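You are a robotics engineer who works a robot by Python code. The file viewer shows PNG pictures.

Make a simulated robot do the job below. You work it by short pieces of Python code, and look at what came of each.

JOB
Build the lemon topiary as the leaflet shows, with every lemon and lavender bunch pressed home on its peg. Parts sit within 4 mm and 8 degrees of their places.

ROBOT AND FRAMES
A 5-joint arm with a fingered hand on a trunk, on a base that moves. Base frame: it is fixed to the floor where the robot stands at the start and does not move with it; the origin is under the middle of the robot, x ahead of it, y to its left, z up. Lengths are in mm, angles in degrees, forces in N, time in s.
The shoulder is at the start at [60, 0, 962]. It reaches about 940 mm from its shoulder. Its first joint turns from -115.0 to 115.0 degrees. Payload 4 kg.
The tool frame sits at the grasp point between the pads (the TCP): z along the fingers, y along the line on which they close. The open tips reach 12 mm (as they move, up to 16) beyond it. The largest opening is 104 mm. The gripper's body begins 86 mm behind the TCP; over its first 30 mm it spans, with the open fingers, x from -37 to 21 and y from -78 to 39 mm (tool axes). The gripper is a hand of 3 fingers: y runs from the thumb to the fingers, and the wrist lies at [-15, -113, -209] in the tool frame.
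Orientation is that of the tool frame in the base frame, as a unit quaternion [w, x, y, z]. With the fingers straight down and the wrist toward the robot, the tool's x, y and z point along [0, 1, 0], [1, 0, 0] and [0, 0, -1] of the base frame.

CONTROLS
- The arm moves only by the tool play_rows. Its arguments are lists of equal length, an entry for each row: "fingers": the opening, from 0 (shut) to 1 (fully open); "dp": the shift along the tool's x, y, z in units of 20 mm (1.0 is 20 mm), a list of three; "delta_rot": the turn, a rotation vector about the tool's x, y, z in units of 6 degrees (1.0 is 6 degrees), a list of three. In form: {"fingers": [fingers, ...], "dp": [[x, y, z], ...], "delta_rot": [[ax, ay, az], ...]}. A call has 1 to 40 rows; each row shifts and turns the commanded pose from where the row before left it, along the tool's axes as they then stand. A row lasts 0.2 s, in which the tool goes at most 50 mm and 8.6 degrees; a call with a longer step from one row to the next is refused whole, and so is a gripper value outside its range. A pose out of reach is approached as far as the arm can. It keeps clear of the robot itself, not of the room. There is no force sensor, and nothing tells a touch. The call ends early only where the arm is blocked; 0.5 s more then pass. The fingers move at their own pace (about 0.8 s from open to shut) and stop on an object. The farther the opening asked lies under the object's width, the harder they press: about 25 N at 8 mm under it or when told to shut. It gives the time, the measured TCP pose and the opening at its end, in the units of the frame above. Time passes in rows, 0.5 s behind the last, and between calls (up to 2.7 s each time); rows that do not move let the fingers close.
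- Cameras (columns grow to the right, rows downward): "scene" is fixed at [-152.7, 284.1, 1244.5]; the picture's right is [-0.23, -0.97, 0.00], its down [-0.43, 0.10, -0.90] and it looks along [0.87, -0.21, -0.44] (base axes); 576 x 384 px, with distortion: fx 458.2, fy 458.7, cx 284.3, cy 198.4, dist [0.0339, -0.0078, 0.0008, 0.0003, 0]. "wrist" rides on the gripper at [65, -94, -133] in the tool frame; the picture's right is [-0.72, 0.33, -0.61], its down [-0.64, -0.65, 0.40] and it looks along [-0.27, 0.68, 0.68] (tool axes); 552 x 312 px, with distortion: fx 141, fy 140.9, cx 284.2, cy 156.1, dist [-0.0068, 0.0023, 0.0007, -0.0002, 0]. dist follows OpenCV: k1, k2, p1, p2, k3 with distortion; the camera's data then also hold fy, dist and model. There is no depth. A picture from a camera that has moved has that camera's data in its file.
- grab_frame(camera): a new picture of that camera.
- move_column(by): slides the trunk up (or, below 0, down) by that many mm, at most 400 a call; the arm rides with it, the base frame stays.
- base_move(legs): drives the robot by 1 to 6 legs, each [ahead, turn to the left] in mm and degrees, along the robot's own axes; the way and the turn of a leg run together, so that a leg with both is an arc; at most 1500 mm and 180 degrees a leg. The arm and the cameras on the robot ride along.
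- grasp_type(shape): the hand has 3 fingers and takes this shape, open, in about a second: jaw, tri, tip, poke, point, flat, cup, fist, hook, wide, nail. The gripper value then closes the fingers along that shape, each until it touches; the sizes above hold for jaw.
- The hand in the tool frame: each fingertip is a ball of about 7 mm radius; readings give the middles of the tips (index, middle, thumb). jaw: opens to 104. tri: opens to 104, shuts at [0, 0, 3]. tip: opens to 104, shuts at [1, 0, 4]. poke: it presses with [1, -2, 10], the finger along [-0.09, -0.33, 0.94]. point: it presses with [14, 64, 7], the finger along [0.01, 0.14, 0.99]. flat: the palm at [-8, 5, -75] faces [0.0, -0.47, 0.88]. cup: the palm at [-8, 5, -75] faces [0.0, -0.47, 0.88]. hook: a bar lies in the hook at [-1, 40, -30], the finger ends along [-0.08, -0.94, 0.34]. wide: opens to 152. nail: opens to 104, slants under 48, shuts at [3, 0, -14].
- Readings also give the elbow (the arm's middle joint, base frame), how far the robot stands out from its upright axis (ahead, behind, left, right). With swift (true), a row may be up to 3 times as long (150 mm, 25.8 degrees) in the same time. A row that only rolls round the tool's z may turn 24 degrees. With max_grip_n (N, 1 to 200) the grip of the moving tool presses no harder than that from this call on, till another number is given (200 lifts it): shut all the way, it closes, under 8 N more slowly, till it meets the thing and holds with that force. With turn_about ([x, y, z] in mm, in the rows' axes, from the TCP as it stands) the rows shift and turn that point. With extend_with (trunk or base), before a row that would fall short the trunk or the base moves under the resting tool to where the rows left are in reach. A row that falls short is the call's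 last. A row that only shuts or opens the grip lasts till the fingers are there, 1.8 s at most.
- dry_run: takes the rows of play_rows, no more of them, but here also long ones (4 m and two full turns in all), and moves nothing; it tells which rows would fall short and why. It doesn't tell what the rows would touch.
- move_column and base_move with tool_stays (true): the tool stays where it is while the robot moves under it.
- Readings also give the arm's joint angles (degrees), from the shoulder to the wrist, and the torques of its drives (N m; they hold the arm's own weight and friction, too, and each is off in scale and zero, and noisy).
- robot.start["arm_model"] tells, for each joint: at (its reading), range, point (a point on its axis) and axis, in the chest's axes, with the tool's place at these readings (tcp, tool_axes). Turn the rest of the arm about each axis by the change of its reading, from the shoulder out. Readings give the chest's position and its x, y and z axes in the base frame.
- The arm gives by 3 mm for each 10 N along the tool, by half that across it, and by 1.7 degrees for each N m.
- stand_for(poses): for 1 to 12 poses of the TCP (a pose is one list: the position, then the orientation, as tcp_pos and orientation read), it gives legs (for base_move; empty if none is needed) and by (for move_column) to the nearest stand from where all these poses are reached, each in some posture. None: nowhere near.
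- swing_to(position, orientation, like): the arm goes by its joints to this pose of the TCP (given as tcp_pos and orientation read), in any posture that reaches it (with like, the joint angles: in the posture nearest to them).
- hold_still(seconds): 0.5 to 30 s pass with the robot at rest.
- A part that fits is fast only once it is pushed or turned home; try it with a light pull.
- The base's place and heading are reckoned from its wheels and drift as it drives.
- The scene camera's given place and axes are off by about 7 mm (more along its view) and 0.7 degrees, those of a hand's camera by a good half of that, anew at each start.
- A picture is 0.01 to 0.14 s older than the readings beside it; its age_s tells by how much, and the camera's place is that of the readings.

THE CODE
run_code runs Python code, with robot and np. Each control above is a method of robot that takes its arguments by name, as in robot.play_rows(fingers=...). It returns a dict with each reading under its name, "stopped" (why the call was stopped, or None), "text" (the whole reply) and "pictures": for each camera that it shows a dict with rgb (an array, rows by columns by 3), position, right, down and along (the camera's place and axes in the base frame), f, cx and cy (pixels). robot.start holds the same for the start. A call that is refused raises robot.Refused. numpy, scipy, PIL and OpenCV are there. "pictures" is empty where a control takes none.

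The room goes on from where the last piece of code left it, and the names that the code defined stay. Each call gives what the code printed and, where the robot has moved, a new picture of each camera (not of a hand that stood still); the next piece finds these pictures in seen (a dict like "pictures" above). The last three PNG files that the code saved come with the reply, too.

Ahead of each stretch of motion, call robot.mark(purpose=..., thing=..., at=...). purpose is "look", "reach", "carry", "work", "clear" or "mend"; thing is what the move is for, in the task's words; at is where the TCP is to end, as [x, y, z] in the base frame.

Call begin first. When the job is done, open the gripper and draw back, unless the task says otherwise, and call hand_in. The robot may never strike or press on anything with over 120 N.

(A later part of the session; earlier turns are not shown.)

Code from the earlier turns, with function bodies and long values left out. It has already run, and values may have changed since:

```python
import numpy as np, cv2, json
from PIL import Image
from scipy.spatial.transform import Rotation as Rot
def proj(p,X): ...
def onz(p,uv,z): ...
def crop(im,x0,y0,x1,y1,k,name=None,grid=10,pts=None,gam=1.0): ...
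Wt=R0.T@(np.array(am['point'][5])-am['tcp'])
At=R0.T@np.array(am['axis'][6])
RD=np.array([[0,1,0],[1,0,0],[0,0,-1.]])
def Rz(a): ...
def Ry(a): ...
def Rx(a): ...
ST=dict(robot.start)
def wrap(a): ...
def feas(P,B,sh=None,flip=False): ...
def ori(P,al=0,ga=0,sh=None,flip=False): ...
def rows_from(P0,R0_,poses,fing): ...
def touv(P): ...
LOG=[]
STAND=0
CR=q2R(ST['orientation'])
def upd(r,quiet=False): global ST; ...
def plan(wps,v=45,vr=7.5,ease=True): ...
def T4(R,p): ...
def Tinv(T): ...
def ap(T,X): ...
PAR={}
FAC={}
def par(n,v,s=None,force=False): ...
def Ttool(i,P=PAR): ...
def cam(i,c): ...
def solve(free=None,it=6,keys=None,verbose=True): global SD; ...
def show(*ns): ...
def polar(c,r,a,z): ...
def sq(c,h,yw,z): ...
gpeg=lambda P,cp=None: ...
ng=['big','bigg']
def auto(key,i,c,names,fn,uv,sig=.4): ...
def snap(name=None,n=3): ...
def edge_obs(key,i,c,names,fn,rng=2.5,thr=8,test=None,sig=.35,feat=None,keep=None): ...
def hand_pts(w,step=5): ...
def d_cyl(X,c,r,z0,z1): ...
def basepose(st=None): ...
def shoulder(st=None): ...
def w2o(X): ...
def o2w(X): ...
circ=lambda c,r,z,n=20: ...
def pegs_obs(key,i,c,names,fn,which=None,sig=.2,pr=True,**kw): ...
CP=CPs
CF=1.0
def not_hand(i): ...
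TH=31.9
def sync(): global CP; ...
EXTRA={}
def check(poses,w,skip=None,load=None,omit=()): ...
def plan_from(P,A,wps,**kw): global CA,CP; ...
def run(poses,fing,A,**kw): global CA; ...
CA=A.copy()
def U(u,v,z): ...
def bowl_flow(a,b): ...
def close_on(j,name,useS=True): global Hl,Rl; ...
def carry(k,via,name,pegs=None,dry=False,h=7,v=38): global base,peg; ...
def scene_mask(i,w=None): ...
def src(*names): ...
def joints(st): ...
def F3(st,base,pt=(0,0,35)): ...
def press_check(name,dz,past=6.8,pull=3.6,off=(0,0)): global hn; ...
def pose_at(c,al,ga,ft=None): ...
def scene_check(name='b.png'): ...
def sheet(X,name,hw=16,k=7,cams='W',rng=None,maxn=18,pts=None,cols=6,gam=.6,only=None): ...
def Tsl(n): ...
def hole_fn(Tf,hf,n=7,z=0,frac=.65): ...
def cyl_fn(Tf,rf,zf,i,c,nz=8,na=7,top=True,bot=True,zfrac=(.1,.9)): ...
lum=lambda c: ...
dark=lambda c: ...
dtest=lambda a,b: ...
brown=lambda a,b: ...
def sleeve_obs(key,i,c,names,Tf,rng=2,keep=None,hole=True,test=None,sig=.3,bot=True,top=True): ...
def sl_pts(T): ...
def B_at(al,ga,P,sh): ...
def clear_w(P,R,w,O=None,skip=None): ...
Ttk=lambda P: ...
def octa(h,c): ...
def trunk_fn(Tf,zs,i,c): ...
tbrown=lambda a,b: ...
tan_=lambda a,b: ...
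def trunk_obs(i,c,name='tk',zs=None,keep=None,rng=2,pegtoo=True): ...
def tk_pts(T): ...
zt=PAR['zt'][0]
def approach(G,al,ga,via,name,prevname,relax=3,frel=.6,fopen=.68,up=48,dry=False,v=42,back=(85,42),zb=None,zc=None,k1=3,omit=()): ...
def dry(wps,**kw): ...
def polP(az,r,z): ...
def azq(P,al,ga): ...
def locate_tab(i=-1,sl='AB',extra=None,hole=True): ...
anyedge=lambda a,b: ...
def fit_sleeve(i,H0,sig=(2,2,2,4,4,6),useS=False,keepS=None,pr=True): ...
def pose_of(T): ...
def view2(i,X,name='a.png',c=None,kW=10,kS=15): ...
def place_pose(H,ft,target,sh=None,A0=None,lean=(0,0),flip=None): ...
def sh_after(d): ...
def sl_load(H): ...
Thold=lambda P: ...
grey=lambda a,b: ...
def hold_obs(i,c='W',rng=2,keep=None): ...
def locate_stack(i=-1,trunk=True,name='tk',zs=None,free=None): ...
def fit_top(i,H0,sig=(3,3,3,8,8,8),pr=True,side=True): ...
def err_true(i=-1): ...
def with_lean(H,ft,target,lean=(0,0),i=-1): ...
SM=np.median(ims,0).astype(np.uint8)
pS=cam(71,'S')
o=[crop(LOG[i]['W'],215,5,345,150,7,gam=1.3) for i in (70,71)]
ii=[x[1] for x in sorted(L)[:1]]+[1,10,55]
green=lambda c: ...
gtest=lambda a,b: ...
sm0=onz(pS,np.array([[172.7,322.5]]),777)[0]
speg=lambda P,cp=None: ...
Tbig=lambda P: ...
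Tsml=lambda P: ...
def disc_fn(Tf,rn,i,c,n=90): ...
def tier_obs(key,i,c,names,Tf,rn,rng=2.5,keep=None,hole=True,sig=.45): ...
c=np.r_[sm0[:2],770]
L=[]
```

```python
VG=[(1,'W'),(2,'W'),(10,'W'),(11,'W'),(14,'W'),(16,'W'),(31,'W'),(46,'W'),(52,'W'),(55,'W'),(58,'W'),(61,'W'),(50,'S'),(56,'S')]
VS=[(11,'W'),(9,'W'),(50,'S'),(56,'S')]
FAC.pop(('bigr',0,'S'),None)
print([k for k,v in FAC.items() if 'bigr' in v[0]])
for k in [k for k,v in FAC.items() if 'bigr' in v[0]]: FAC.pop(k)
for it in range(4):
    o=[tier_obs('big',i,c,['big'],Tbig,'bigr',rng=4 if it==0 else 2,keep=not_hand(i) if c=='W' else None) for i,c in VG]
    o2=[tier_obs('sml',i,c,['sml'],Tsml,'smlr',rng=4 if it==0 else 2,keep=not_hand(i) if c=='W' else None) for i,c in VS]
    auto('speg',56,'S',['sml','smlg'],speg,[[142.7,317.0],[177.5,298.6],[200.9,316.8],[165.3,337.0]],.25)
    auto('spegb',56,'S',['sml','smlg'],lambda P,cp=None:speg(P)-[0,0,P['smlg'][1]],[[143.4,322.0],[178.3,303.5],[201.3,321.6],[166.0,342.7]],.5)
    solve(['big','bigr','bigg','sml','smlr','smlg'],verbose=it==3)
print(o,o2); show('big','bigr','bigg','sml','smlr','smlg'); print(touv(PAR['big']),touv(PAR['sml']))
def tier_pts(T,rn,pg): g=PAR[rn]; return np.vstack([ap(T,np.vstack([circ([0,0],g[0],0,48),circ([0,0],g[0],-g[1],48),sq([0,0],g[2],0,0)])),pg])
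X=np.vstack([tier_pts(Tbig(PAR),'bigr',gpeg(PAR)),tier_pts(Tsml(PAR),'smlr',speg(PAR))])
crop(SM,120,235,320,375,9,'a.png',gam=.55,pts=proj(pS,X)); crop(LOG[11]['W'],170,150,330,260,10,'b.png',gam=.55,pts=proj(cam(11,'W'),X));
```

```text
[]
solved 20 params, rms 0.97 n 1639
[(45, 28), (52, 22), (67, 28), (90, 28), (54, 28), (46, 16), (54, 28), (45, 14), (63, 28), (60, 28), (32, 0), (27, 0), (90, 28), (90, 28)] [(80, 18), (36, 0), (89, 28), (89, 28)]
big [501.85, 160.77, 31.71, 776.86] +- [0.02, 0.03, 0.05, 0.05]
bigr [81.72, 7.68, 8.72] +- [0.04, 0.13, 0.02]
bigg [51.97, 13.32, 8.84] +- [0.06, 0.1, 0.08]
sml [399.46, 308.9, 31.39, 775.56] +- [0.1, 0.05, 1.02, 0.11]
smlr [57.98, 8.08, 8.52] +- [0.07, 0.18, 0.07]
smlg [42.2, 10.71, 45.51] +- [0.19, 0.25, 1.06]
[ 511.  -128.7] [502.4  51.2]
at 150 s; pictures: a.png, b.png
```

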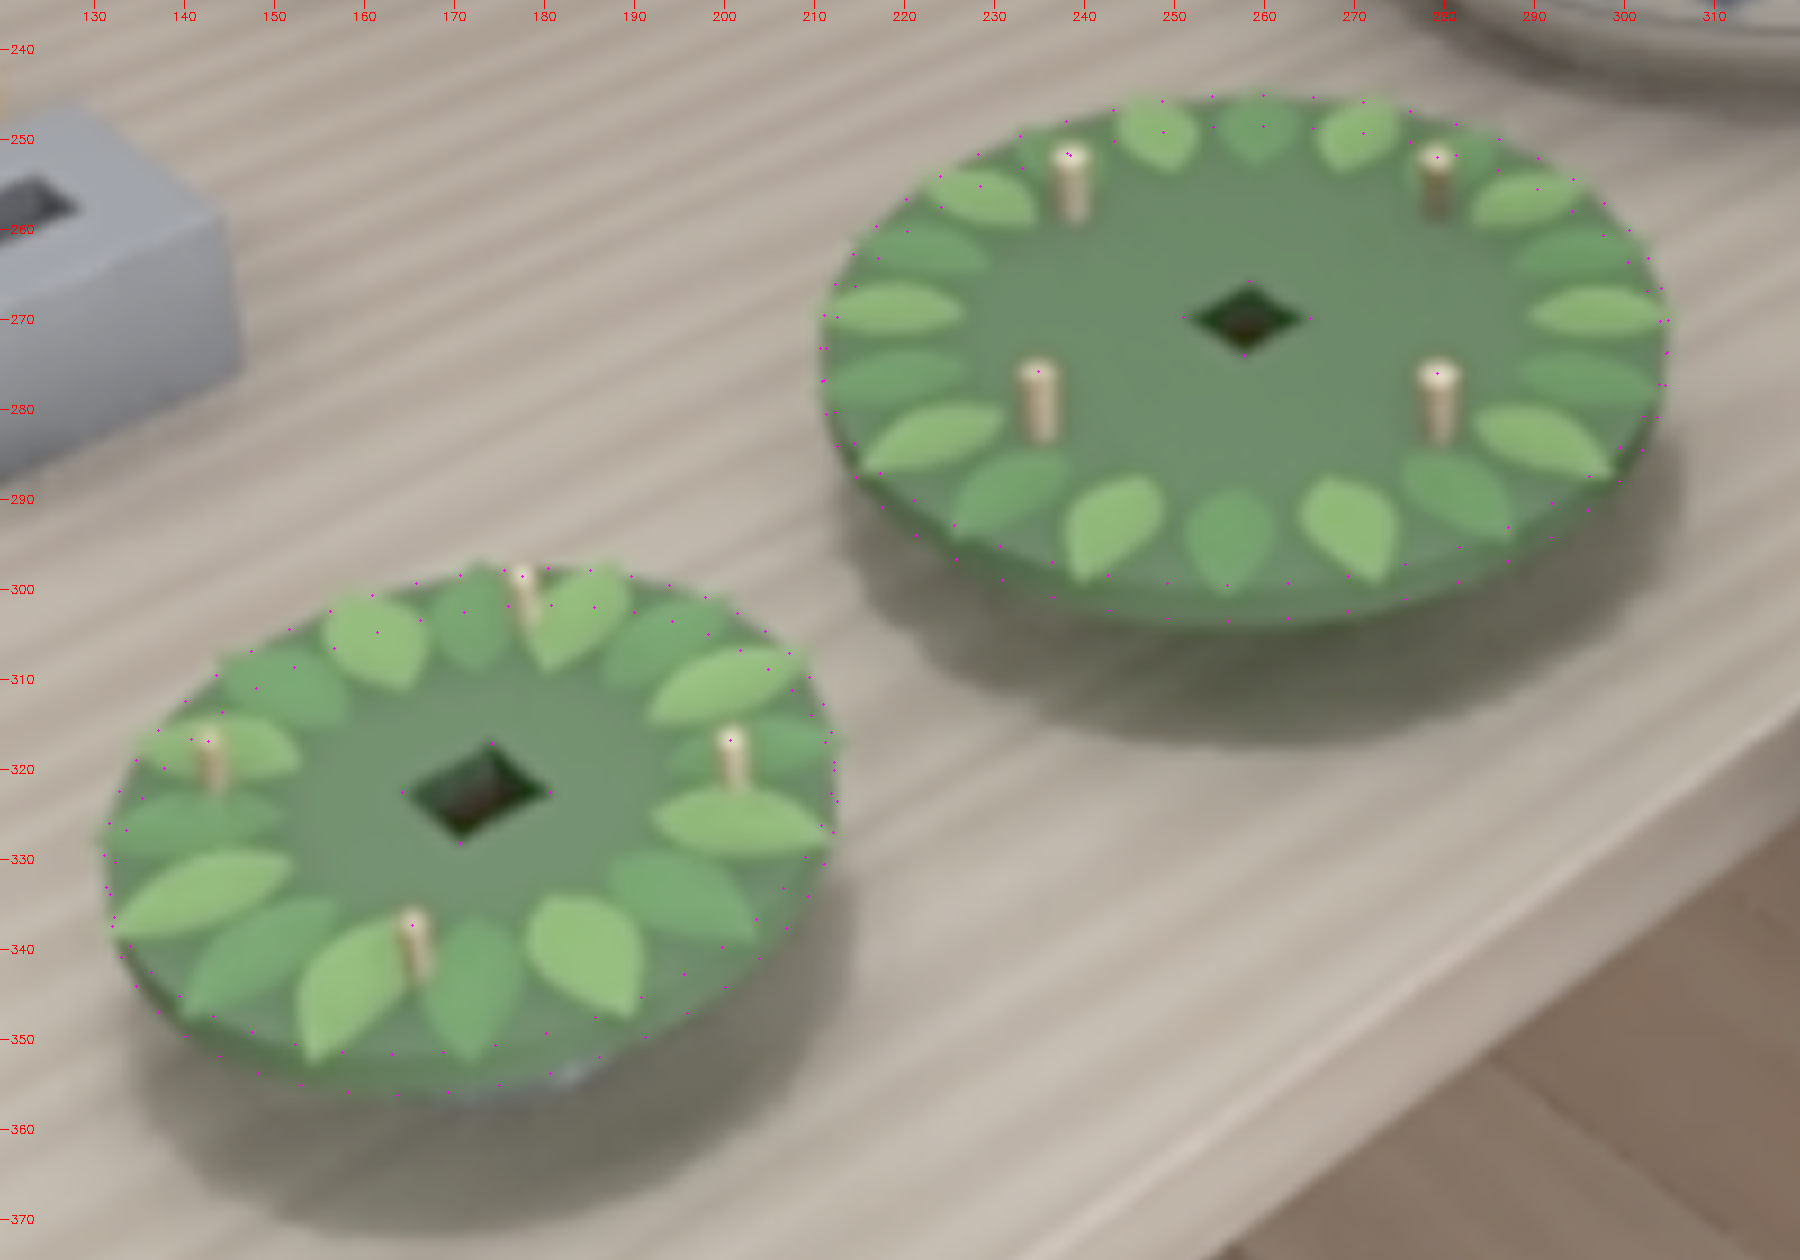

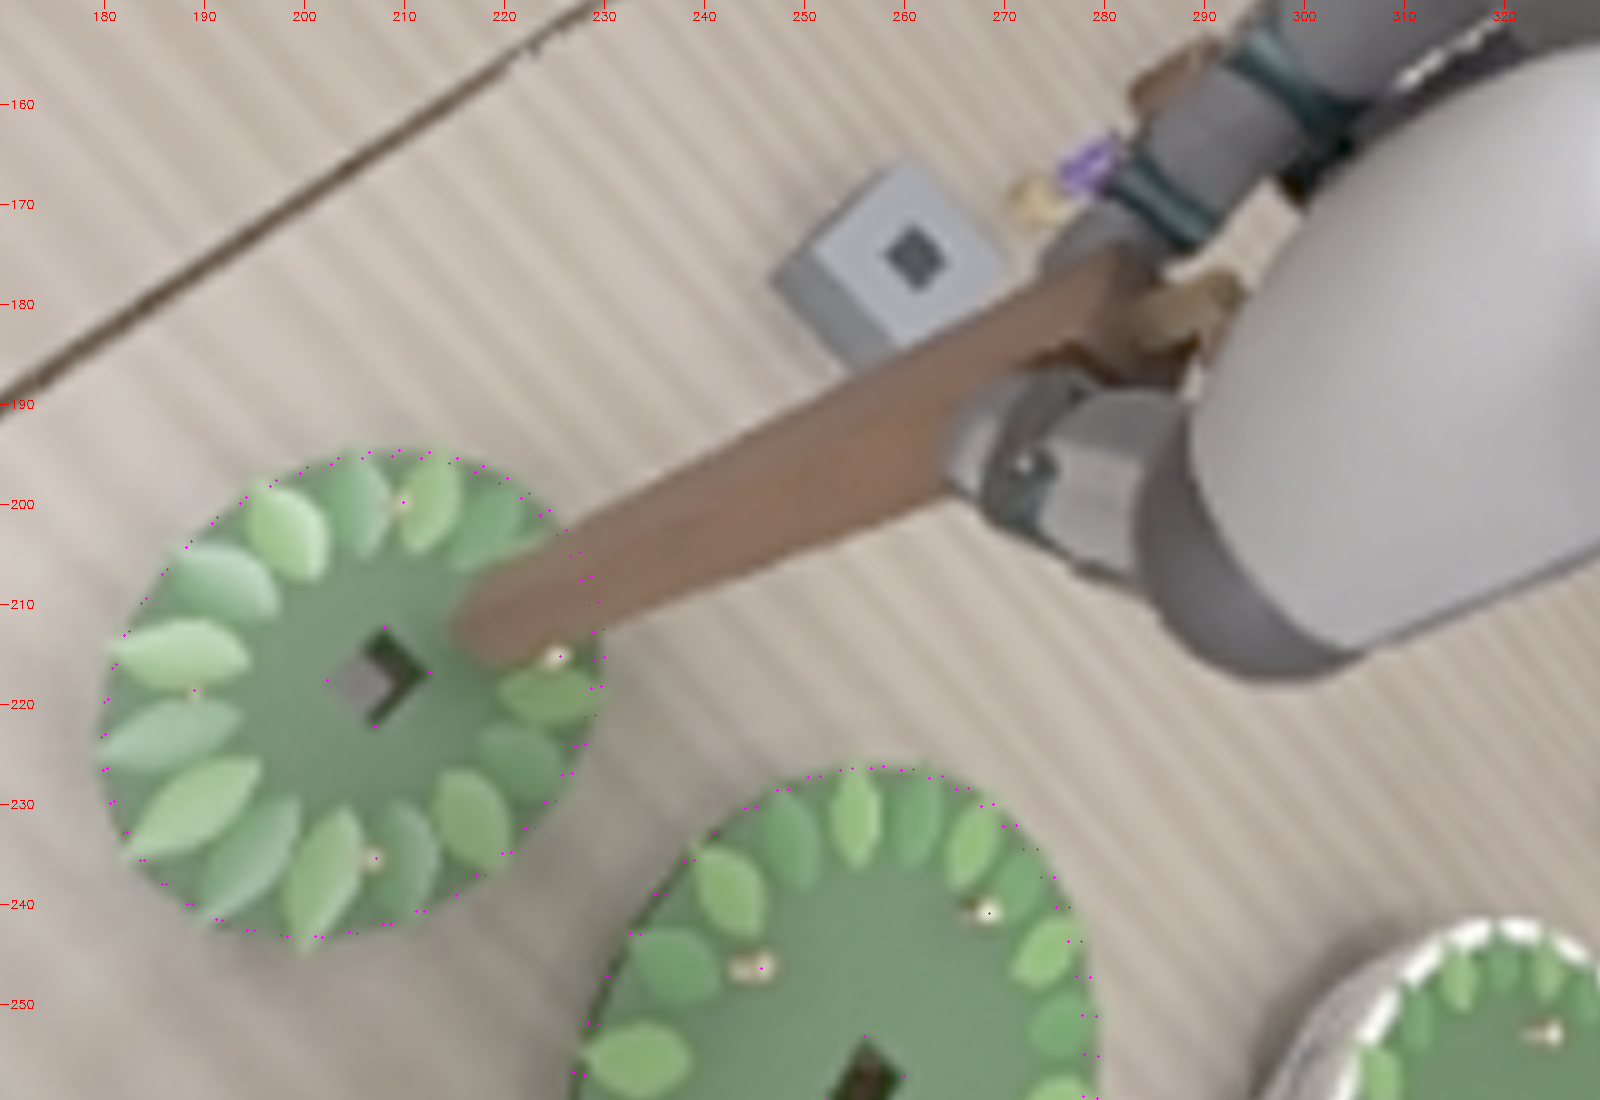

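```python
MODE='ag'; Bt=np.array([0,.8,-.6])
def B_up(up):
    up=np.array(up,float)/np.linalg.norm(up); x=At-up*(At@up); x/=np.linalg.norm(x); return np.array([x,np.cross(up,x),up])
def up_re(ro,ep): ro,ep=np.radians([ro,ep]); return -np.sin(ep)*At+np.cos(ep)*(np.cos(ro)*Bt+np.sin(ro)*np.array([1.,0,0]))
def re_of(up): return np.array([np.degrees(np.arctan2(up[0],up@Bt)),np.degrees(np.arcsin(-up@At))])
def ag_of(up): return np.array([np.degrees(np.arctan2(up[0],-up[2])),np.degrees(np.arcsin(-up[1]))])
def Bof(al=0,ga=0): return RD@Rx(ga)@Ry(al) if MODE=='ag' else B_up(up_re(al,ga))
def setmode(m):
    global MODE,CA
    up=Bof(*CA)[2]; MODE=m; CA=re_of(up) if m=='re' else ag_of(up)
def re_ag(al,ga): return re_of((RD@Rx(ga)@Ry(al))[2])
print(CA,re_ag(*CA),ST['joint angles']); R0_=ori(CP,*CA); setmode('re'); print(CA,np.abs(ori(CP,*CA)-R0_).max())
def ik(P,R,sh=None):
    sh=shoulder() if sh is None else sh; w=P+R@Wt-sh; r=np.hypot(*w[:2]); d=np.linalg.norm(w); L1,L2=341.3,356.7
    q4=180-np.degrees(np.arccos(np.clip((L1**2+L2**2-d*d)/(2*L1*L2),-1,1))); el=np.degrees(np.arctan2(w[2],r)+np.arccos(np.clip((L1**2+d*d-L2**2)/(2*L1*d),-1,1)))
    ep=np.degrees(np.arcsin(-(R@At)[2])); return dict(q1=round(wrap(np.degrees(np.arctan2(w[1],w[0]))-basepose()[2])),q2=round(90-el),q4=round(q4),q6=round(ep-(q4-el)),r=round(r))
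print(ik(CP,CR))
def rim_pose(c,ro,ep,rad,dz=0,side=0,sh=None):
    """c: disc centre (world, mid thickness); pinch point rad from it, toward the robot"""
    c=w2o(c); P=c.copy()
    for k in range(5):
        R=feas(P,Bof(ro,ep),sh); z=R[:,2]*[1,1,0]; z/=np.linalg.norm(z); s=np.array([-z[1],z[0],0]); P=c-z*rad+s*side+[0,0,dz]-R@np.array([-1,.5,4.5])
    return P,R
cB=np.r_[PAR['big'][:2],PAR['big'][3]-4]
for rad in (68,100,130):
    P,R=rim_pose(cB,171,47,rad); print(rad,P,touv(o2w(P)),'zdir',np.degrees(np.arctan2(R[1,2],R[0,2]))-TH,[ik(P,R,shoulder()+[0,0,h]) for h in (100,140,180)],check([(P,R)],20))
```

```text
[27.3 -0.6] [40.3 44.7] [-69.3, 17.4, 0.0, 123.2, 0.0, -6.1, 40.7]
[40.3 44.7] 0.0011724223394644628
{'q1': 69, 'q2': 24, 'q4': 111, 'q6': 0, 'r': 391}
68 [453.6 103.7 774.3] [ 441.6 -149.1] zdir 15.348507467275702 [{'q1': 102, 'q2': 53, 'q4': 140, 'q6': -56, 'r': 190}, {'q1': 102, 'q2': 62, 'q4': 136, 'q6': -61, 'r': 190}, {'q1': 102, 'q2': 71, 'q4': 131, 'q6': -65, 'r': 190}] {'table': 5, 'big': 1}
100 [413.5 102.3 774.3] [ 406.7 -129.3] zdir -0.49130158825591863 [{'q1': 126, 'q2': 53, 'q4': 141, 'q6': -57, 'r': 188}, {'q1': 126, 'q2': 63, 'q4': 136, 'q6': -62, 'r': 188}, {'q1': 126, 'q2': 71, 'q4': 131, 'q6': -65, 'r': 188}] {'table': 5, 'big': 10}
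130 [385.2  91.2 774.3] [ 376.8 -123.9] zdir -2.778514984824163 [{'q1': 135, 'q2': 54, 'q4': 143, 'q6': -59, 'r': 175}, {'q1': 135, 'q2': 64, 'q4': 138, 'q6': -65, 'r': 175}, {'q1': 135, 'q2': 73, 'q4': 132, 'q6': -68, 'r': 175}] {'table': 11, 'big': 38}
at 150 s; pictures: none, as the robot has not moved
```

```python
def feas(P,B,sh=None,flip=False):
    sh=shoulder() if sh is None else sh
    a=B@At; a0=np.arctan2(a[1],a[0]); w=B@Wt; lat=-np.sin(a0)*w[0]+np.cos(a0)*w[1]; d=np.array(P[:2])-sh[:2]
    return Rz(np.degrees(np.arctan2(d[1],d[0])+np.arcsin(np.clip(lat/np.linalg.norm(d),-1,1))-a0)+180*flip)@B
print(np.abs(ori(CP,*CA)-CR).max())
def ik(P,R,sh=None):
    sh=shoulder() if sh is None else sh; w=P+R@Wt-sh; r=np.hypot(*w[:2]); d=np.linalg.norm(w); L1,L2=341.3,356.7
    q4=180-np.degrees(np.arccos(np.clip((L1**2+L2**2-d*d)/(2*L1*L2),-1,1))); el=np.degrees(np.arctan2(w[2],r)+np.arccos(np.clip((L1**2+d*d-L2**2)/(2*L1*d),-1,1)))
    ep=np.degrees(np.arcsin(-(R@At)[2])); q2=90-el-6.3; q4+=12.3
    return dict(q1=round(wrap(np.degrees(np.arctan2(w[1],w[0]))-basepose()[2])),q2=round(q2),q4=round(q4),q6=round(90+ep-q2-q4),r=round(r),d=round(d))
print(ik(CP,CR),ST['joint angles'])
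print({k:v for k,v in robot.start.items() if k not in('pictures','arm_model','text')})
def quat(R): q=Rot.from_matrix(R).as_quat(); return [q[3],*q[:3]]
for z in (1500,1700,1900,2100):
    P=polP(80,450,z); R=ori(P,0,0); print(z,robot.stand_for(poses=[[*P,*quat(R)]])['text'][:200])
for z in (300,100):
    P=polP(80,600,z); R=ori(P,0,53); print(z,robot.stand_for(poses=[[*P,*quat(R)]])['text'][:200])
```

```text
0.0011724223394644628
{'q1': 69, 'q2': 17, 'q4': 123, 'q6': -6, 'r': 391, 'd': 396} [-69.3, 17.4, 0.0, 123.2, 0.0, -6.1, 40.7]
{'stopped': None, 't': 0.0, 'tcp_pos': [589.7, -330.8, 1019.4], 'orientation': [-0.003, 0.883, 0.47, 0.004], 'grip_width': 103.9, 'shape': 'jaw', 'fingertips': [[5.6, 57.8, 2.7], [-11.0, 58.6, 4.6], [0.3, -59.0, 2.8]], 'joint angles': [33.4, 20.7, 0.0, 81.3, 0.0, 40.9, 0.8], 'joint torques': [-0.14, -10.57, 0.54, -9.28, 0.01, -0.88, 0.01], 'elbow': [191.2, -84.0, 1263.5], 'trunk travel left (down, up)': [-475.0, 515.0], 'robot x, y, heading': [-5.0, 2.6, 0.0], 'stands out': [652.0, 286.0, 326.0, 390.0], 'chest position': [0.8, 0.6, 961.5], 'chest axes': [[1.0, 0.0, 0.0], [0.0, 1.0, 0.0], [0.0, 0.0, 1.0]]}
1500 legs: []
by: 400.0
1700 legs: [[0.0, 63.4], [-167.7, 0.0], [0.0, -63.4]]
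by: 500.0
1900 legs: []
by: 400.0
2100 legs: None
by: None
300 legs: []
by: -300.0
100 legs: []
by: -400.0
at 150 s; pictures: scene, wrist
```

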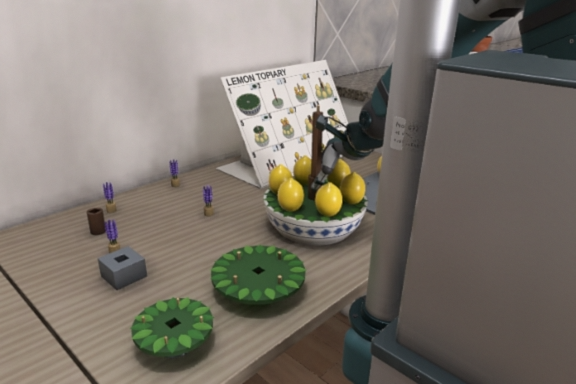

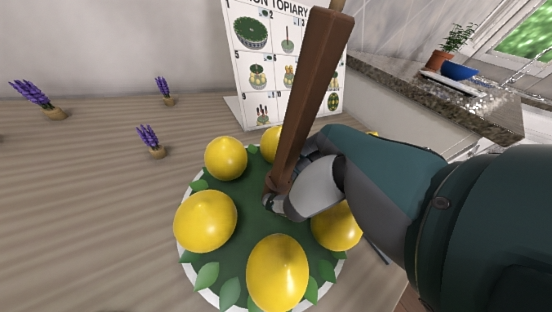

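```python
H_=np.array([0,0,360.])
def shifted(wps,d): return [(np.array(w[0])-d,w[1],w[2]) for w in wps]
def dry2(wps,d=np.zeros(3),start=None):
    ps,_=plan(shifted(wps,d),v=100,vr=14); ps=ps[-40:]; return robot.dry_run(**rows_from(CP,CR,ps,[CF]*len(ps)))['text'].split('\n')[0][:260]+' (%d rows)'%len(ps)
for rad in (68,100,130):
    P,R=rim_pose(cB,171,47,rad); print(rad,touv(o2w(P)),'zdir',round(np.degrees(np.arctan2(R[1,2],R[0,2]))-TH,1),[ik(P,R,shoulder()+[0,0,h]) for h in (300,360)],check([(P,R)],20))
Pg=rim_pose(cB,171,47,68)[0]
for rad in (68,100,115,130):
    P=rim_pose(cB,171,47,rad)[0]
    print(rad,dry2([(polP(85,480,1150),171,47),(polP(95,420,900),171,47),(P+[0,0,20],171,47),(P,171,47)],H_))
print(dry2([(polP(85,480,1150),171,47),(Pg,171,47),(Pg+[0,0,30],171,33),(polP(100,465,1050),171,33),(polP(100,465,1090),171,33)],H_))
```

```text
68 [ 441.9 -150.1] zdir 16.2 [{'q1': 101, 'q2': 87, 'q4': 124, 'q6': -74, 'r': 190, 'd': 390}, {'q1': 101, 'q2': 96, 'q4': 113, 'q6': -73, 'r': 190, 'd': 443}] {'table': 5, 'big': 1}
100 [ 411.1 -158.6] zdir 15.8 [{'q1': 100, 'q2': 89, 'q4': 127, 'q6': -80, 'r': 158, 'd': 376}, {'q1': 100, 'q2': 99, 'q4': 116, 'q6': -78, 'r': 158, 'd': 431}] {'table': 5, 'big': 10}
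130 [ 382.  -166.2] zdir 15.5 [{'q1': 100, 'q2': 92, 'q4': 129, 'q6': -85, 'r': 128, 'd': 364}, {'q1': 100, 'q2': 101, 'q4': 118, 'q6': -82, 'r': 128, 'd': 421}] {'table': 11, 'big': 38}
68 every row is in reach (16 rows)
100 every row is in reach (16 rows)
115 every row is in reach (16 rows)
130 every row is in reach (16 rows)
would fall short: row 19, 20 (row 19: the arm would meet the robot's body; short by 58.0 mm and 2.0 degrees; the last pose is in reach with the trunk moved by 100.0 mm; with extend_with the robot looks for a place from which the rows are in reach) (20 rows)
at 150 s; pictures: scene, wrist
```

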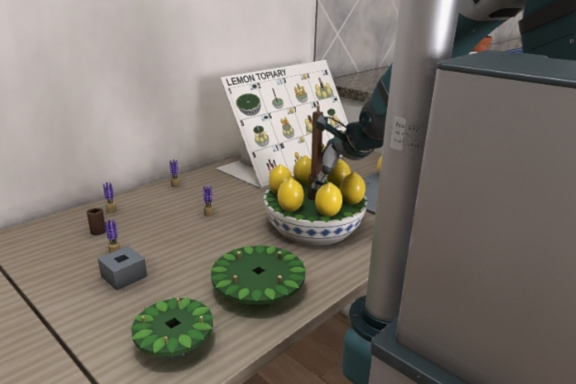

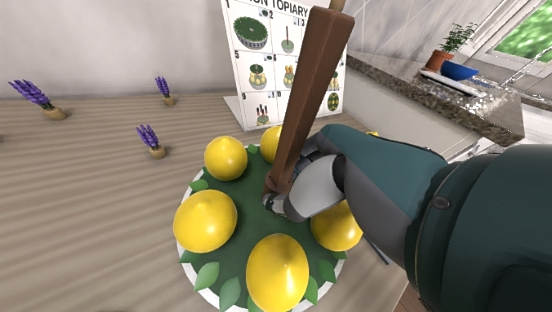

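```python
for h in (360,400,440):
    for az in (90,100):
        for z in (1040,1060):
            P=polP(az,465,z); print(h,az,z,ik(P,ori(P,171,33),shoulder()+[0,0,h]),dry2([(polP(85,520,1150),171,47),(polP(az,465,900),171,33),(P,171,33)],np.array([0,0,h]))[:130])
P=rim_pose(cB,171,47,130)[0]
for h in (400,440): print(h,dry2([(polP(85,480,1150),171,47),(polP(95,420,900),171,47),(P+[0,0,20],171,47),(P,171,47),(Pg,171,47),(Pg,171,33)],np.array([0,0,h])))
```

```text
360 90 1040 {'q1': 74, 'q2': 54, 'q4': 137, 'q6': -67, 'r': 268, 'd': 325} every row is in reach (15 rows)
360 90 1060 {'q1': 74, 'q2': 50, 'q4': 139, 'q6': -65, 'r': 268, 'd': 314} every row is in reach (15 rows)
360 100 1040 {'q1': 84, 'q2': 54, 'q4': 140, 'q6': -72, 'r': 244, 'd': 306} would fall short: row 15 (row 15: the arm would meet the robot's body; short by 9.0 mm and 0.0 degrees; the last pose is in reach 
360 100 1060 {'q1': 84, 'q2': 50, 'q4': 143, 'q6': -69, 'r': 244, 'd': 294} would fall short: row 15 (row 15: the arm would meet the robot's body; short by 29.0 mm and 0.0 degrees; the last pose is in reach
400 90 1040 {'q1': 74, 'q2': 62, 'q4': 132, 'q6': -71, 'r': 268, 'd': 349} every row is in reach (15 rows)
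400 90 1060 {'q1': 74, 'q2': 58, 'q4': 135, 'q6': -69, 'r': 268, 'd': 337} every row is in reach (15 rows)
400 100 1040 {'q1': 84, 'q2': 62, 'q4': 136, 'q6': -75, 'r': 244, 'd': 331} every row is in reach (15 rows)
400 100 1060 {'q1': 84, 'q2': 58, 'q4': 138, 'q6': -73, 'r': 244, 'd': 318} every row is in reach (16 rows)
440 90 1040 {'q1': 74, 'q2': 69, 'q4': 127, 'q6': -73, 'r': 268, 'd': 376} every row is in reach (15 rows)
440 90 1060 {'q1': 74, 'q2': 65, 'q4': 130, 'q6': -72, 'r': 268, 'd': 363} every row is in reach (15 rows)
440 100 1040 {'q1': 84, 'q2': 70, 'q4': 130, 'q6': -77, 'r': 244, 'd': 360} every row is in reach (15 rows)
440 100 1060 {'q1': 84, 'q2': 66, 'q4': 133, 'q6': -76, 'r': 244, 'd': 345} every row is in reach (16 rows)
400 every row is in reach (18 rows)
440 every row is in reach (18 rows)
at 150 s; pictures: scene, wrist
```

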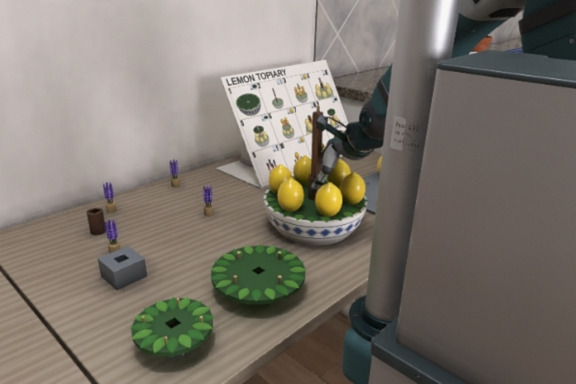

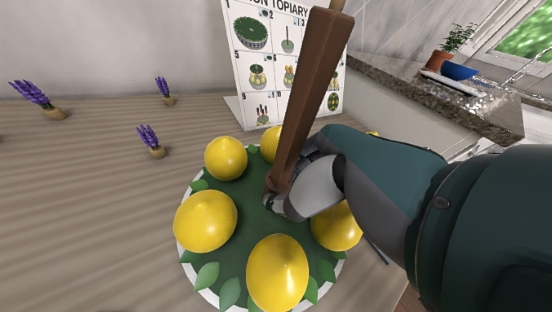

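```python
def polP(az,r,z): sh=shoulder(); a=np.radians(basepose()[2]+az); return np.array([sh[0]+r*np.cos(a),sh[1]+r*np.sin(a),z])
H_=np.array([0,0,400.])
for z,ep in ((1055,33),(1070,33),(1060,42)):
    P=polP(102,465,z); print(z,ik(P,ori(P,171,ep),shoulder()+H_),dry2([(polP(85,520,1150),171,47),(polP(102,465,900),171,ep),(P,171,ep)],H_)[:130])
EXTRA['sl1']=lambda X:d_cyl(X,PAR['bowl'],16,800,858.4)
EXTRA['big']=lambda X:np.min([d_cyl(X,PAR['big'],82,768.9,776.9),d_cyl(X,PAR['big'],45,730,770)]+[d_cyl(X,q,3,776,790) for q in gpeg(PAR)],0)
zc=-CR[:,2]; print(zc,touv(zc))
wps=[(CP+zc*35+[0,0,3],*CA),(CP+zc*70+[0,0,8],*CA),(U(520,-385,935),45,45)]
ps,_=plan(wps,v=40); print(len(ps),[check(ps[j:j+2],40) for j in range(len(ps)-1)]); print(dry(wps))
Ppre,Rpre=rim_pose(cB,171,47,108,dz=2)
wps2=[(U(440,-300,930),95,47),(Ppre+[0,0,75],160,47),(Ppre+[0,0,25],171,47),(Ppre,171,47)]
ps2,_=plan_from(wps[-1][0],wps[-1][1:],wps2,v=42,vr=8.3); print(len(ps2),check(ps2,30),[ik(*p,shoulder()+H_) for p in ps2[::4]])
print(dry2([(U(500,-330,1200),45,45)]+wps[-1:]+wps2,H_))
```

```text
1055 {'q1': 103, 'q2': 59, 'q4': 137, 'q6': -73, 'r': 247, 'd': 324} every row is in reach (15 rows)
1070 {'q1': 103, 'q2': 56, 'q4': 139, 'q6': -72, 'r': 247, 'd': 315} would fall short: row 15 (row 15: the arm would meet the robot's body; short by 6.0 mm and 0.0 degrees; the last pose is in reach 
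1060 {'q1': 103, 'q2': 51, 'q4': 139, 'q6': -57, 'r': 265, 'd': 316} every row is in reach (15 rows)
[-0.2 -0.4  0.9] [-0.4 -0.3]
5 [{'trunk': 8, 'bowl': 36, 'placed': 10, 'sl1': 2}, {'trunk': 13, 'placed': 21, 'sl1': 26}, {'trunk': 23, 'placed': 40, 'sl1': 58}, {'trunk': 37, 'placed': 39}]
every row is in reach
15 {'trunk': 50, 'table': 3, 'placed': 40, 'big': 22} [{'q1': 65, 'q2': 66, 'q4': 122, 'q6': -53, 'r': 313, 'd': 402}, {'q1': 69, 'q2': 71, 'q4': 132, 'q6': -67, 'r': 227, 'd': 350}, {'q1': 86, 'q2': 83, 'q4': 134, 'q6': -80, 'r': 158, 'd': 343}, {'q1': 100, 'q2': 97, 'q4': 120, 'q6': -80, 'r': 150, 'd': 414}]
would fall short: row 8, 9, 10, 11 (row 8: the arm would meet the robot's body; short by 36.0 mm and 14.0 degrees; another posture of the arm reaches the last pose; with extend_with the robot looks for a place from which the rows are in reach) (13 rows)
at 150 s; pictures: scene, wrist
```

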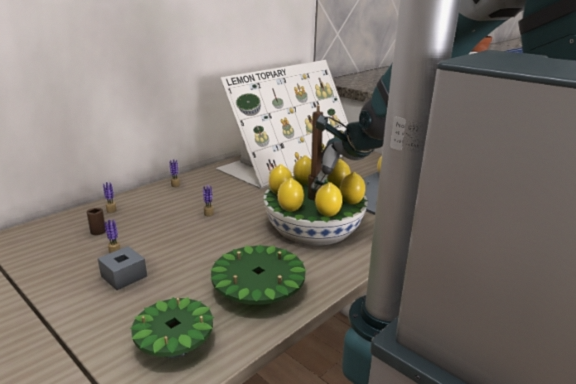

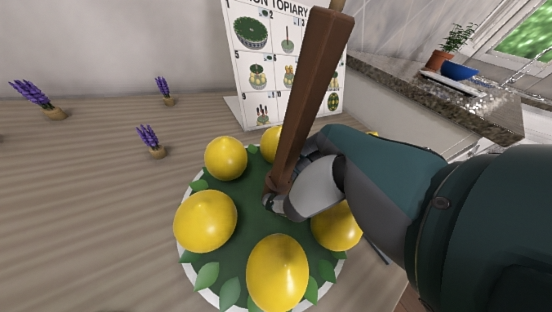

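```python
def reach(P,ro,ep,d=H_):
    t=dry2([(polP(88,560,1200),60,47),(polP(95,540,900),ro,ep),(polP(az_of(P),540,P[2]),ro,ep),(P,ro,ep)],d); return t.startswith('every')
def az_of(P): d=P-shoulder(); return wrap(np.degrees(np.arctan2(d[1],d[0]))-basepose()[2])
print(az_of(Ppre),np.linalg.norm((Ppre-shoulder())[:2]))
for ro in (171,130,90):
  for az in (99,80):
    print(ro,az,[(z,min([r for r in (340,365,390,420,450,480) if reach(polP(az,r,z),ro,47)] or [0])) for z in (780,820,860,920)])
```

```text
98.72098023504464 337.79736969570064
171 99 [(780, 340), (820, 340), (860, 340), (920, 390)]
171 80 [(780, 340), (820, 340), (860, 340), (920, 390)]
130 99 [(780, 340), (820, 340), (860, 340), (920, 390)]
130 80 [(780, 340), (820, 340), (860, 340), (920, 390)]
90 99 [(780, 340), (820, 340), (860, 340), (920, 390)]
90 80 [(780, 340), (820, 340), (860, 340), (920, 390)]
at 150 s; pictures: scene, wrist
```

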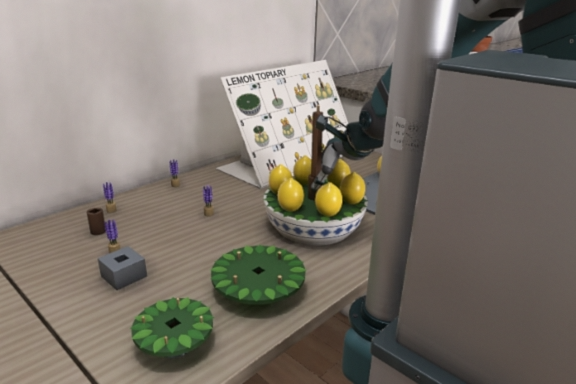

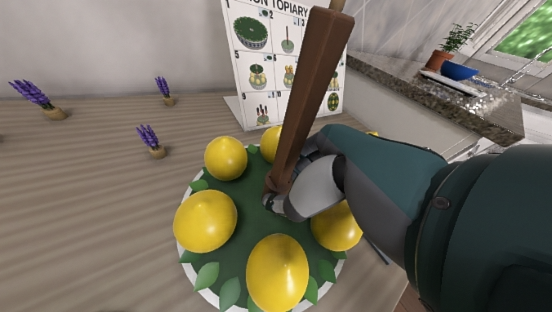

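```python
wps2=[(U(455,-300,905),90,47),(U(412,-200,838),150,47),(Ppre+[0,0,22],170,47),(Ppre,171,47)]
ps2,_=plan_from(wps[-1][0],wps[-1][1:],wps2,v=42,vr=8.3); print(len(ps2),check(ps2[:-3],40),check(ps2[-3:],22),[ik(*p,shoulder()+H_)['d'] for p in ps2])
pre,_=plan(shifted([(U(500,-330,1200),45,45)]+wps[-1:],H_),v=100,vr=14); allp=pre+[(P-H_,R) for P,R in ps2]
print(robot.dry_run(**rows_from(CP,CR,allp,[CF]*len(allp)))['text'][:250])
```

```text
15 {'trunk': 48, 'table': 58, 'placed': 36, 'big': 42} {'table': 6, 'big': 20} [403, 392, 382, 375, 371, 369, 370, 374, 380, 388, 399, 411, 422, 453, 464]
every row is in reach
fingertips at the last pose, as now bent (base frame): [[435.0, 71.0, 356.0], [422.0, 82.0, 354.0], [432.0, 83.0, 394.0]]
at 150 s; pictures: scene, wrist
```

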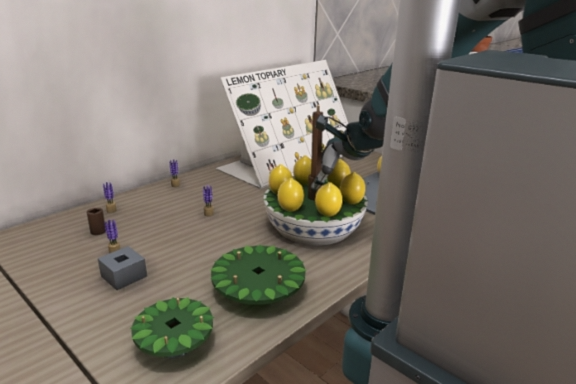

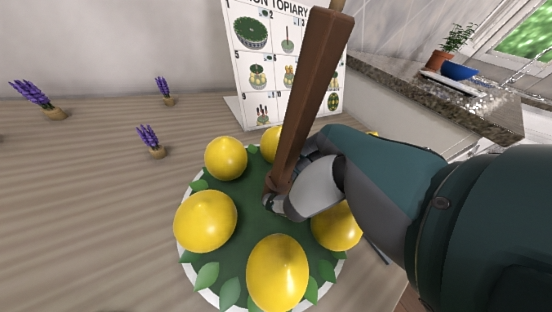

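```python
wps=[(CP+zc*35+[0,0,3],*CA),(CP+zc*70+[0,0,8],*CA),(U(535,-415,935),43,46)]
ps,A=plan(wps,v=36); print(len(ps),check(ps[1:],40),ik(*ps[-1]))
robot.mark(purpose='clear',thing='first sleeve',at=wps[-1][0].tolist())
r=run([(CP.copy(),CR.copy())]*2+ps,[.3,.385]+[.385]*len(ps),A); snap('sleeve left')
def column(by,stays=True):
    global CP,STAND
    r=robot.move_column(by=float(by),tool_stays=stays) if stays else robot.move_column(by=float(by))
    if not stays: CP=CP+np.array(r['chest position'])-np.array(ST['chest position'])
    upd(r); print(r['text'][:200].replace('\n',' | ')); sync(); return r
if not r['stopped']:
    robot.mark(purpose='reach',thing='big tier',at=Pg.tolist())
    r=column(400); snap('column up')
```

```text
5 {'trunk': 13, 'placed': 20, 'sl1': 23} {'q1': 62, 'q2': 2, 'q4': 125, 'q6': 9, 'r': 354, 'd': 385}
t 152.9 stop None tcp [672.4 -71.8 933.6] err [-0.1  2.1 -1.4] rot err [0.35, -0.19, -0.11] w 40.0 q [-62.7, 1.9, 0.0, 125.6, 0.0, 8.3, 43.6] chest [139.0, -94.5, 961.9]
t 159.2 stop None tcp [672.1 -72.1 933. ] err [-0.4  1.8 -2. ] rot err [0.3, -0.09, -0.1] w 40.0 q [-62.7, 65.2, 0.0, 116.2, 0.0, -45.6, 43.5] chest [138.2, -94.6, 1360.3]
t: 159.2 | tcp_pos: [672.1, -72.1, 933.0] | orientation: [-0.137, 0.836, 0.489, 0.206] | grip_width: 40.0 | shape: jaw | fingertips: [[6.1, 27.3, 4.4], [-10.9, 26.6, 4.2], [-0.3, -27.4, 2.8]] | joint angles: [-62
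sync [-0.9  2.5 -0.6]
at 159 s; pictures: scene, wrist
```

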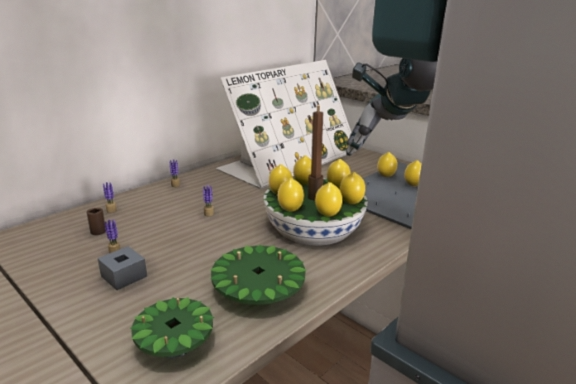

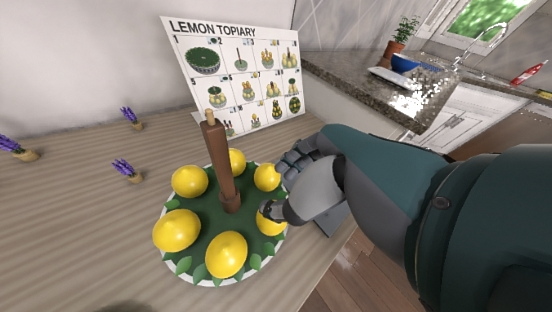

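```python
locate_stack(len(LOG)-2); locate_stack()
i=len(LOG)-1
def new_stand():
    global STAND
    k=STAND+1; par('b%d'%k,PAR['b%d'%STAND],[30,30,3]); par('s%d'%k,np.zeros(6),[.5,.5,.5,.06,.06,.06]); STAND=k
Ppre,Rpre=rim_pose(cB,171,47,108,dz=3.5)
wps2=[(U(480,-345,925),70,47),(U(440,-270,885),110,47),(U(410,-195,832),155,47),(Ppre+[0,0,22],170,47),(Ppre,171,47)]
ps2,A=plan(wps2,v=42,vr=8.3); print(len(ps2),check(ps2[:-3],40),check(ps2[-3:],22))
t=robot.dry_run(**rows_from(CP,CR,ps2,[CF]*len(ps2)))['text']; print(t[:200])
if t.startswith('every'):
    r=run(ps2,np.r_[np.linspace(.385,.21,8),[.21]*(len(ps2)-8)].tolist(),A); print(r['fingertips']); snap('before big tier'); i=len(LOG)-1
    crop(LOG[i]['W'],130,40,420,260,6,'a.png',pts=proj(cam(i,'W'),tier_pts(Tbig(PAR),'bigr',gpeg(PAR))),gam=.6)
```

```text
(63, 0) [51, 60, 33, 60, 60, 29] n72 [0.91, -3.01, -0.89, 0.03, 0.08, -0.21] +- [0.2, 0.18, 0.18, 0.07, 0.08, 0.05]
(63, 0) [51, 60, 33, 60, 60, 30] n73 [0.56, -2.37, -1.47, 0.02, 0.04, -0.22] +- [0.2, 0.18, 0.18, 0.07, 0.08, 0.05]
15 {'trunk': 52, 'placed': 34, 'big': 45} {'table': 8, 'big': 21}
every row is in reach
fingertips at the last pose, as now bent (base frame): [[434.0, 68.0, 751.0], [421.0, 79.0, 749.0], [431.0, 82.0, 805.0]]
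t 162.6 stop None tcp [427.3  74.2 778.9] err [0.3 0.3 1.1] rot err [0.52, -0.36, 0.04] w 21.8 q [-100.4, 104.8, 0.0, 109.7, 0.0, -78.0, 171.2] chest [138.0, -94.6, 1360.3]
[[6.3, 17.9, 4.6], [-11.1, 16.8, 3.8], [0.1, -19.2, 2.2]]
at 163 s; pictures: scene, wrist, a.png
```

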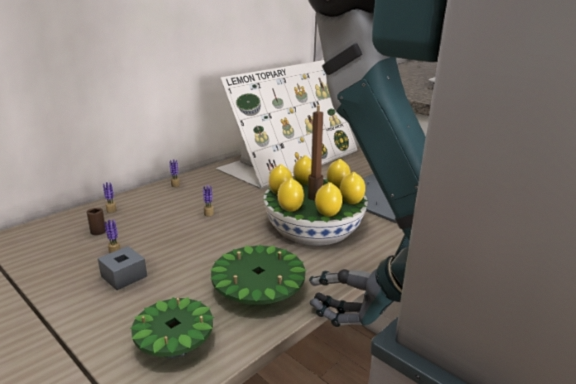

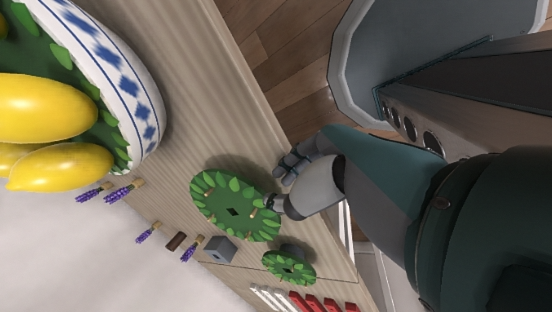

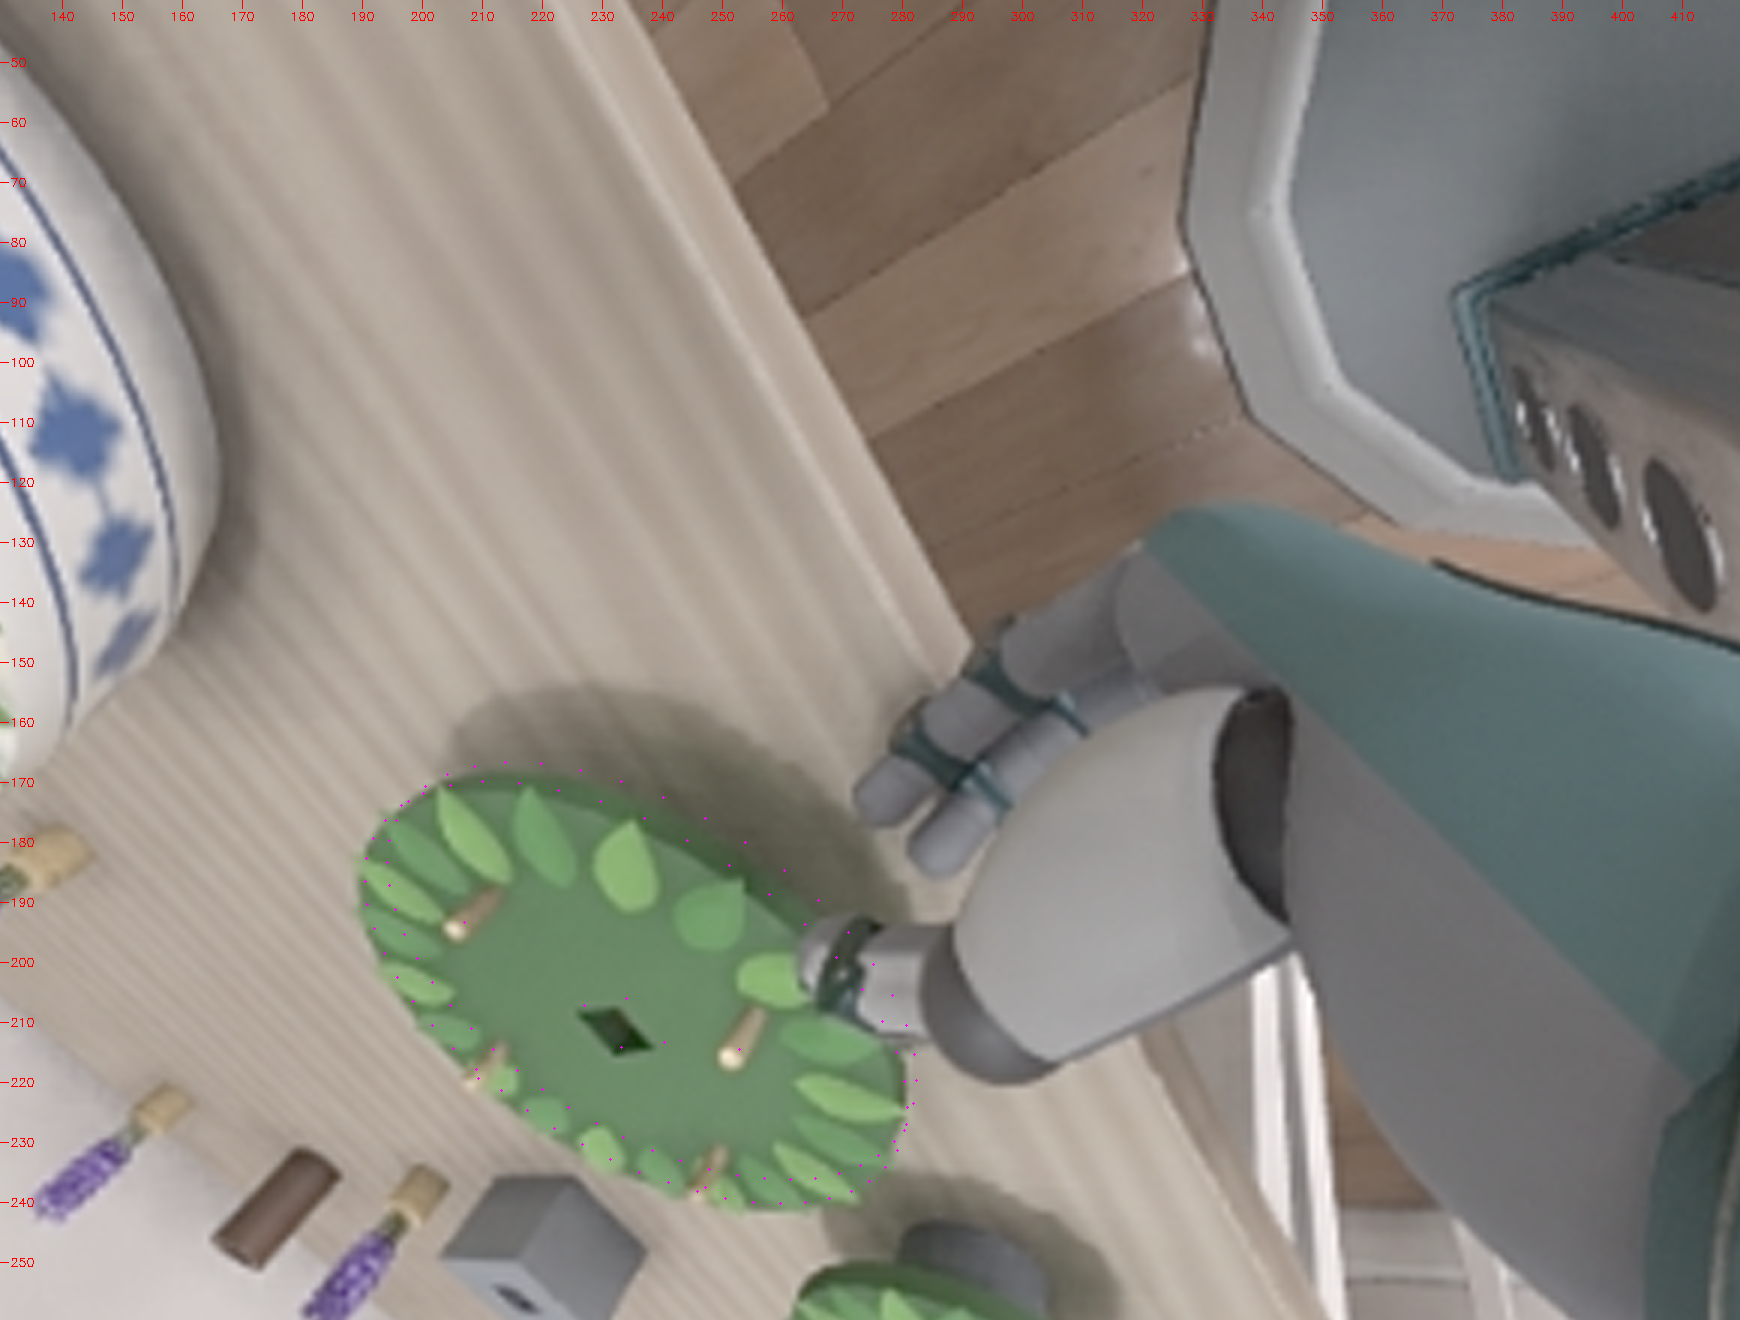

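```python
i=len(LOG)-1; kp=not_hand(i); par('n%d'%i,np.zeros(6),[2,2,2,.15,.15,.2],force=True)
for it in range(4):
    o=[tier_obs('big',i,'W',['big'],Tbig,'bigr',rng=4 if it==0 else 2,keep=kp,hole=it>0),sleeve_obs('slB',i,'W',['slB'],Tsl('B'),rng=3 if it==0 else 1.6,hole=False)]
    if it>1: o.append(pegs_obs('gpeg',i,'W',ng,gpeg,[1,3],pr=it==3,r=3.,maxs=2,sig=.3))
    solve(['n%d'%i],verbose=False)
print(o); show('n%d'%i); print('true err',err_true())
T=Ttool(i); F=ap(T,np.array(ST['fingertips'])); print('tips',F,np.linalg.norm(F[:,:2]-PAR['big'][:2],axis=1))
Hp=hand_pts(ST['grip_width'],3); print('lowest',(ap(T,Hp[:,:3])[:,2]-Hp[:,3]).min())
X=np.vstack([tier_pts(Tbig(PAR),'bigr',gpeg(PAR)),tier_pts(Tsml(PAR),'smlr',speg(PAR)),circ(PAR['sml'],30,zt,30),F])
crop(LOG[i]['W'],180,150,330,295,8,'a.png',pts=proj(cam(i,'W'),X),gam=.6)
crop(LOG[i]['S'],280,240,400,340,10,'b.png',pts=proj(cam(i,'S'),np.vstack([X,F*[1,1,0]+[0,0,zt]])),gam=.6);
```

```text
gpeg 74 W [(1, [0.2, 0.85], np.float64(14.1)), (3, [-0.23, -0.09], np.float64(9.3))]
[(77, 28), (30, 0), [1, 3]]
n74 [0.32, 1.86, -2.81, -0.06, -0.14, -0.23] +- [0.17, 0.17, 0.38, 0.03, 0.04, 0.1]
true err [-2.  -3.1 -0.6]
tips [[432.4  69.5 759.5]
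 [418.9  80.4 758.9]
 [427.4  79.1 795.6]] [114.7 115.5 110.5]
lowest 744.7497620222376
at 163 s; pictures: a.png, b.png
```

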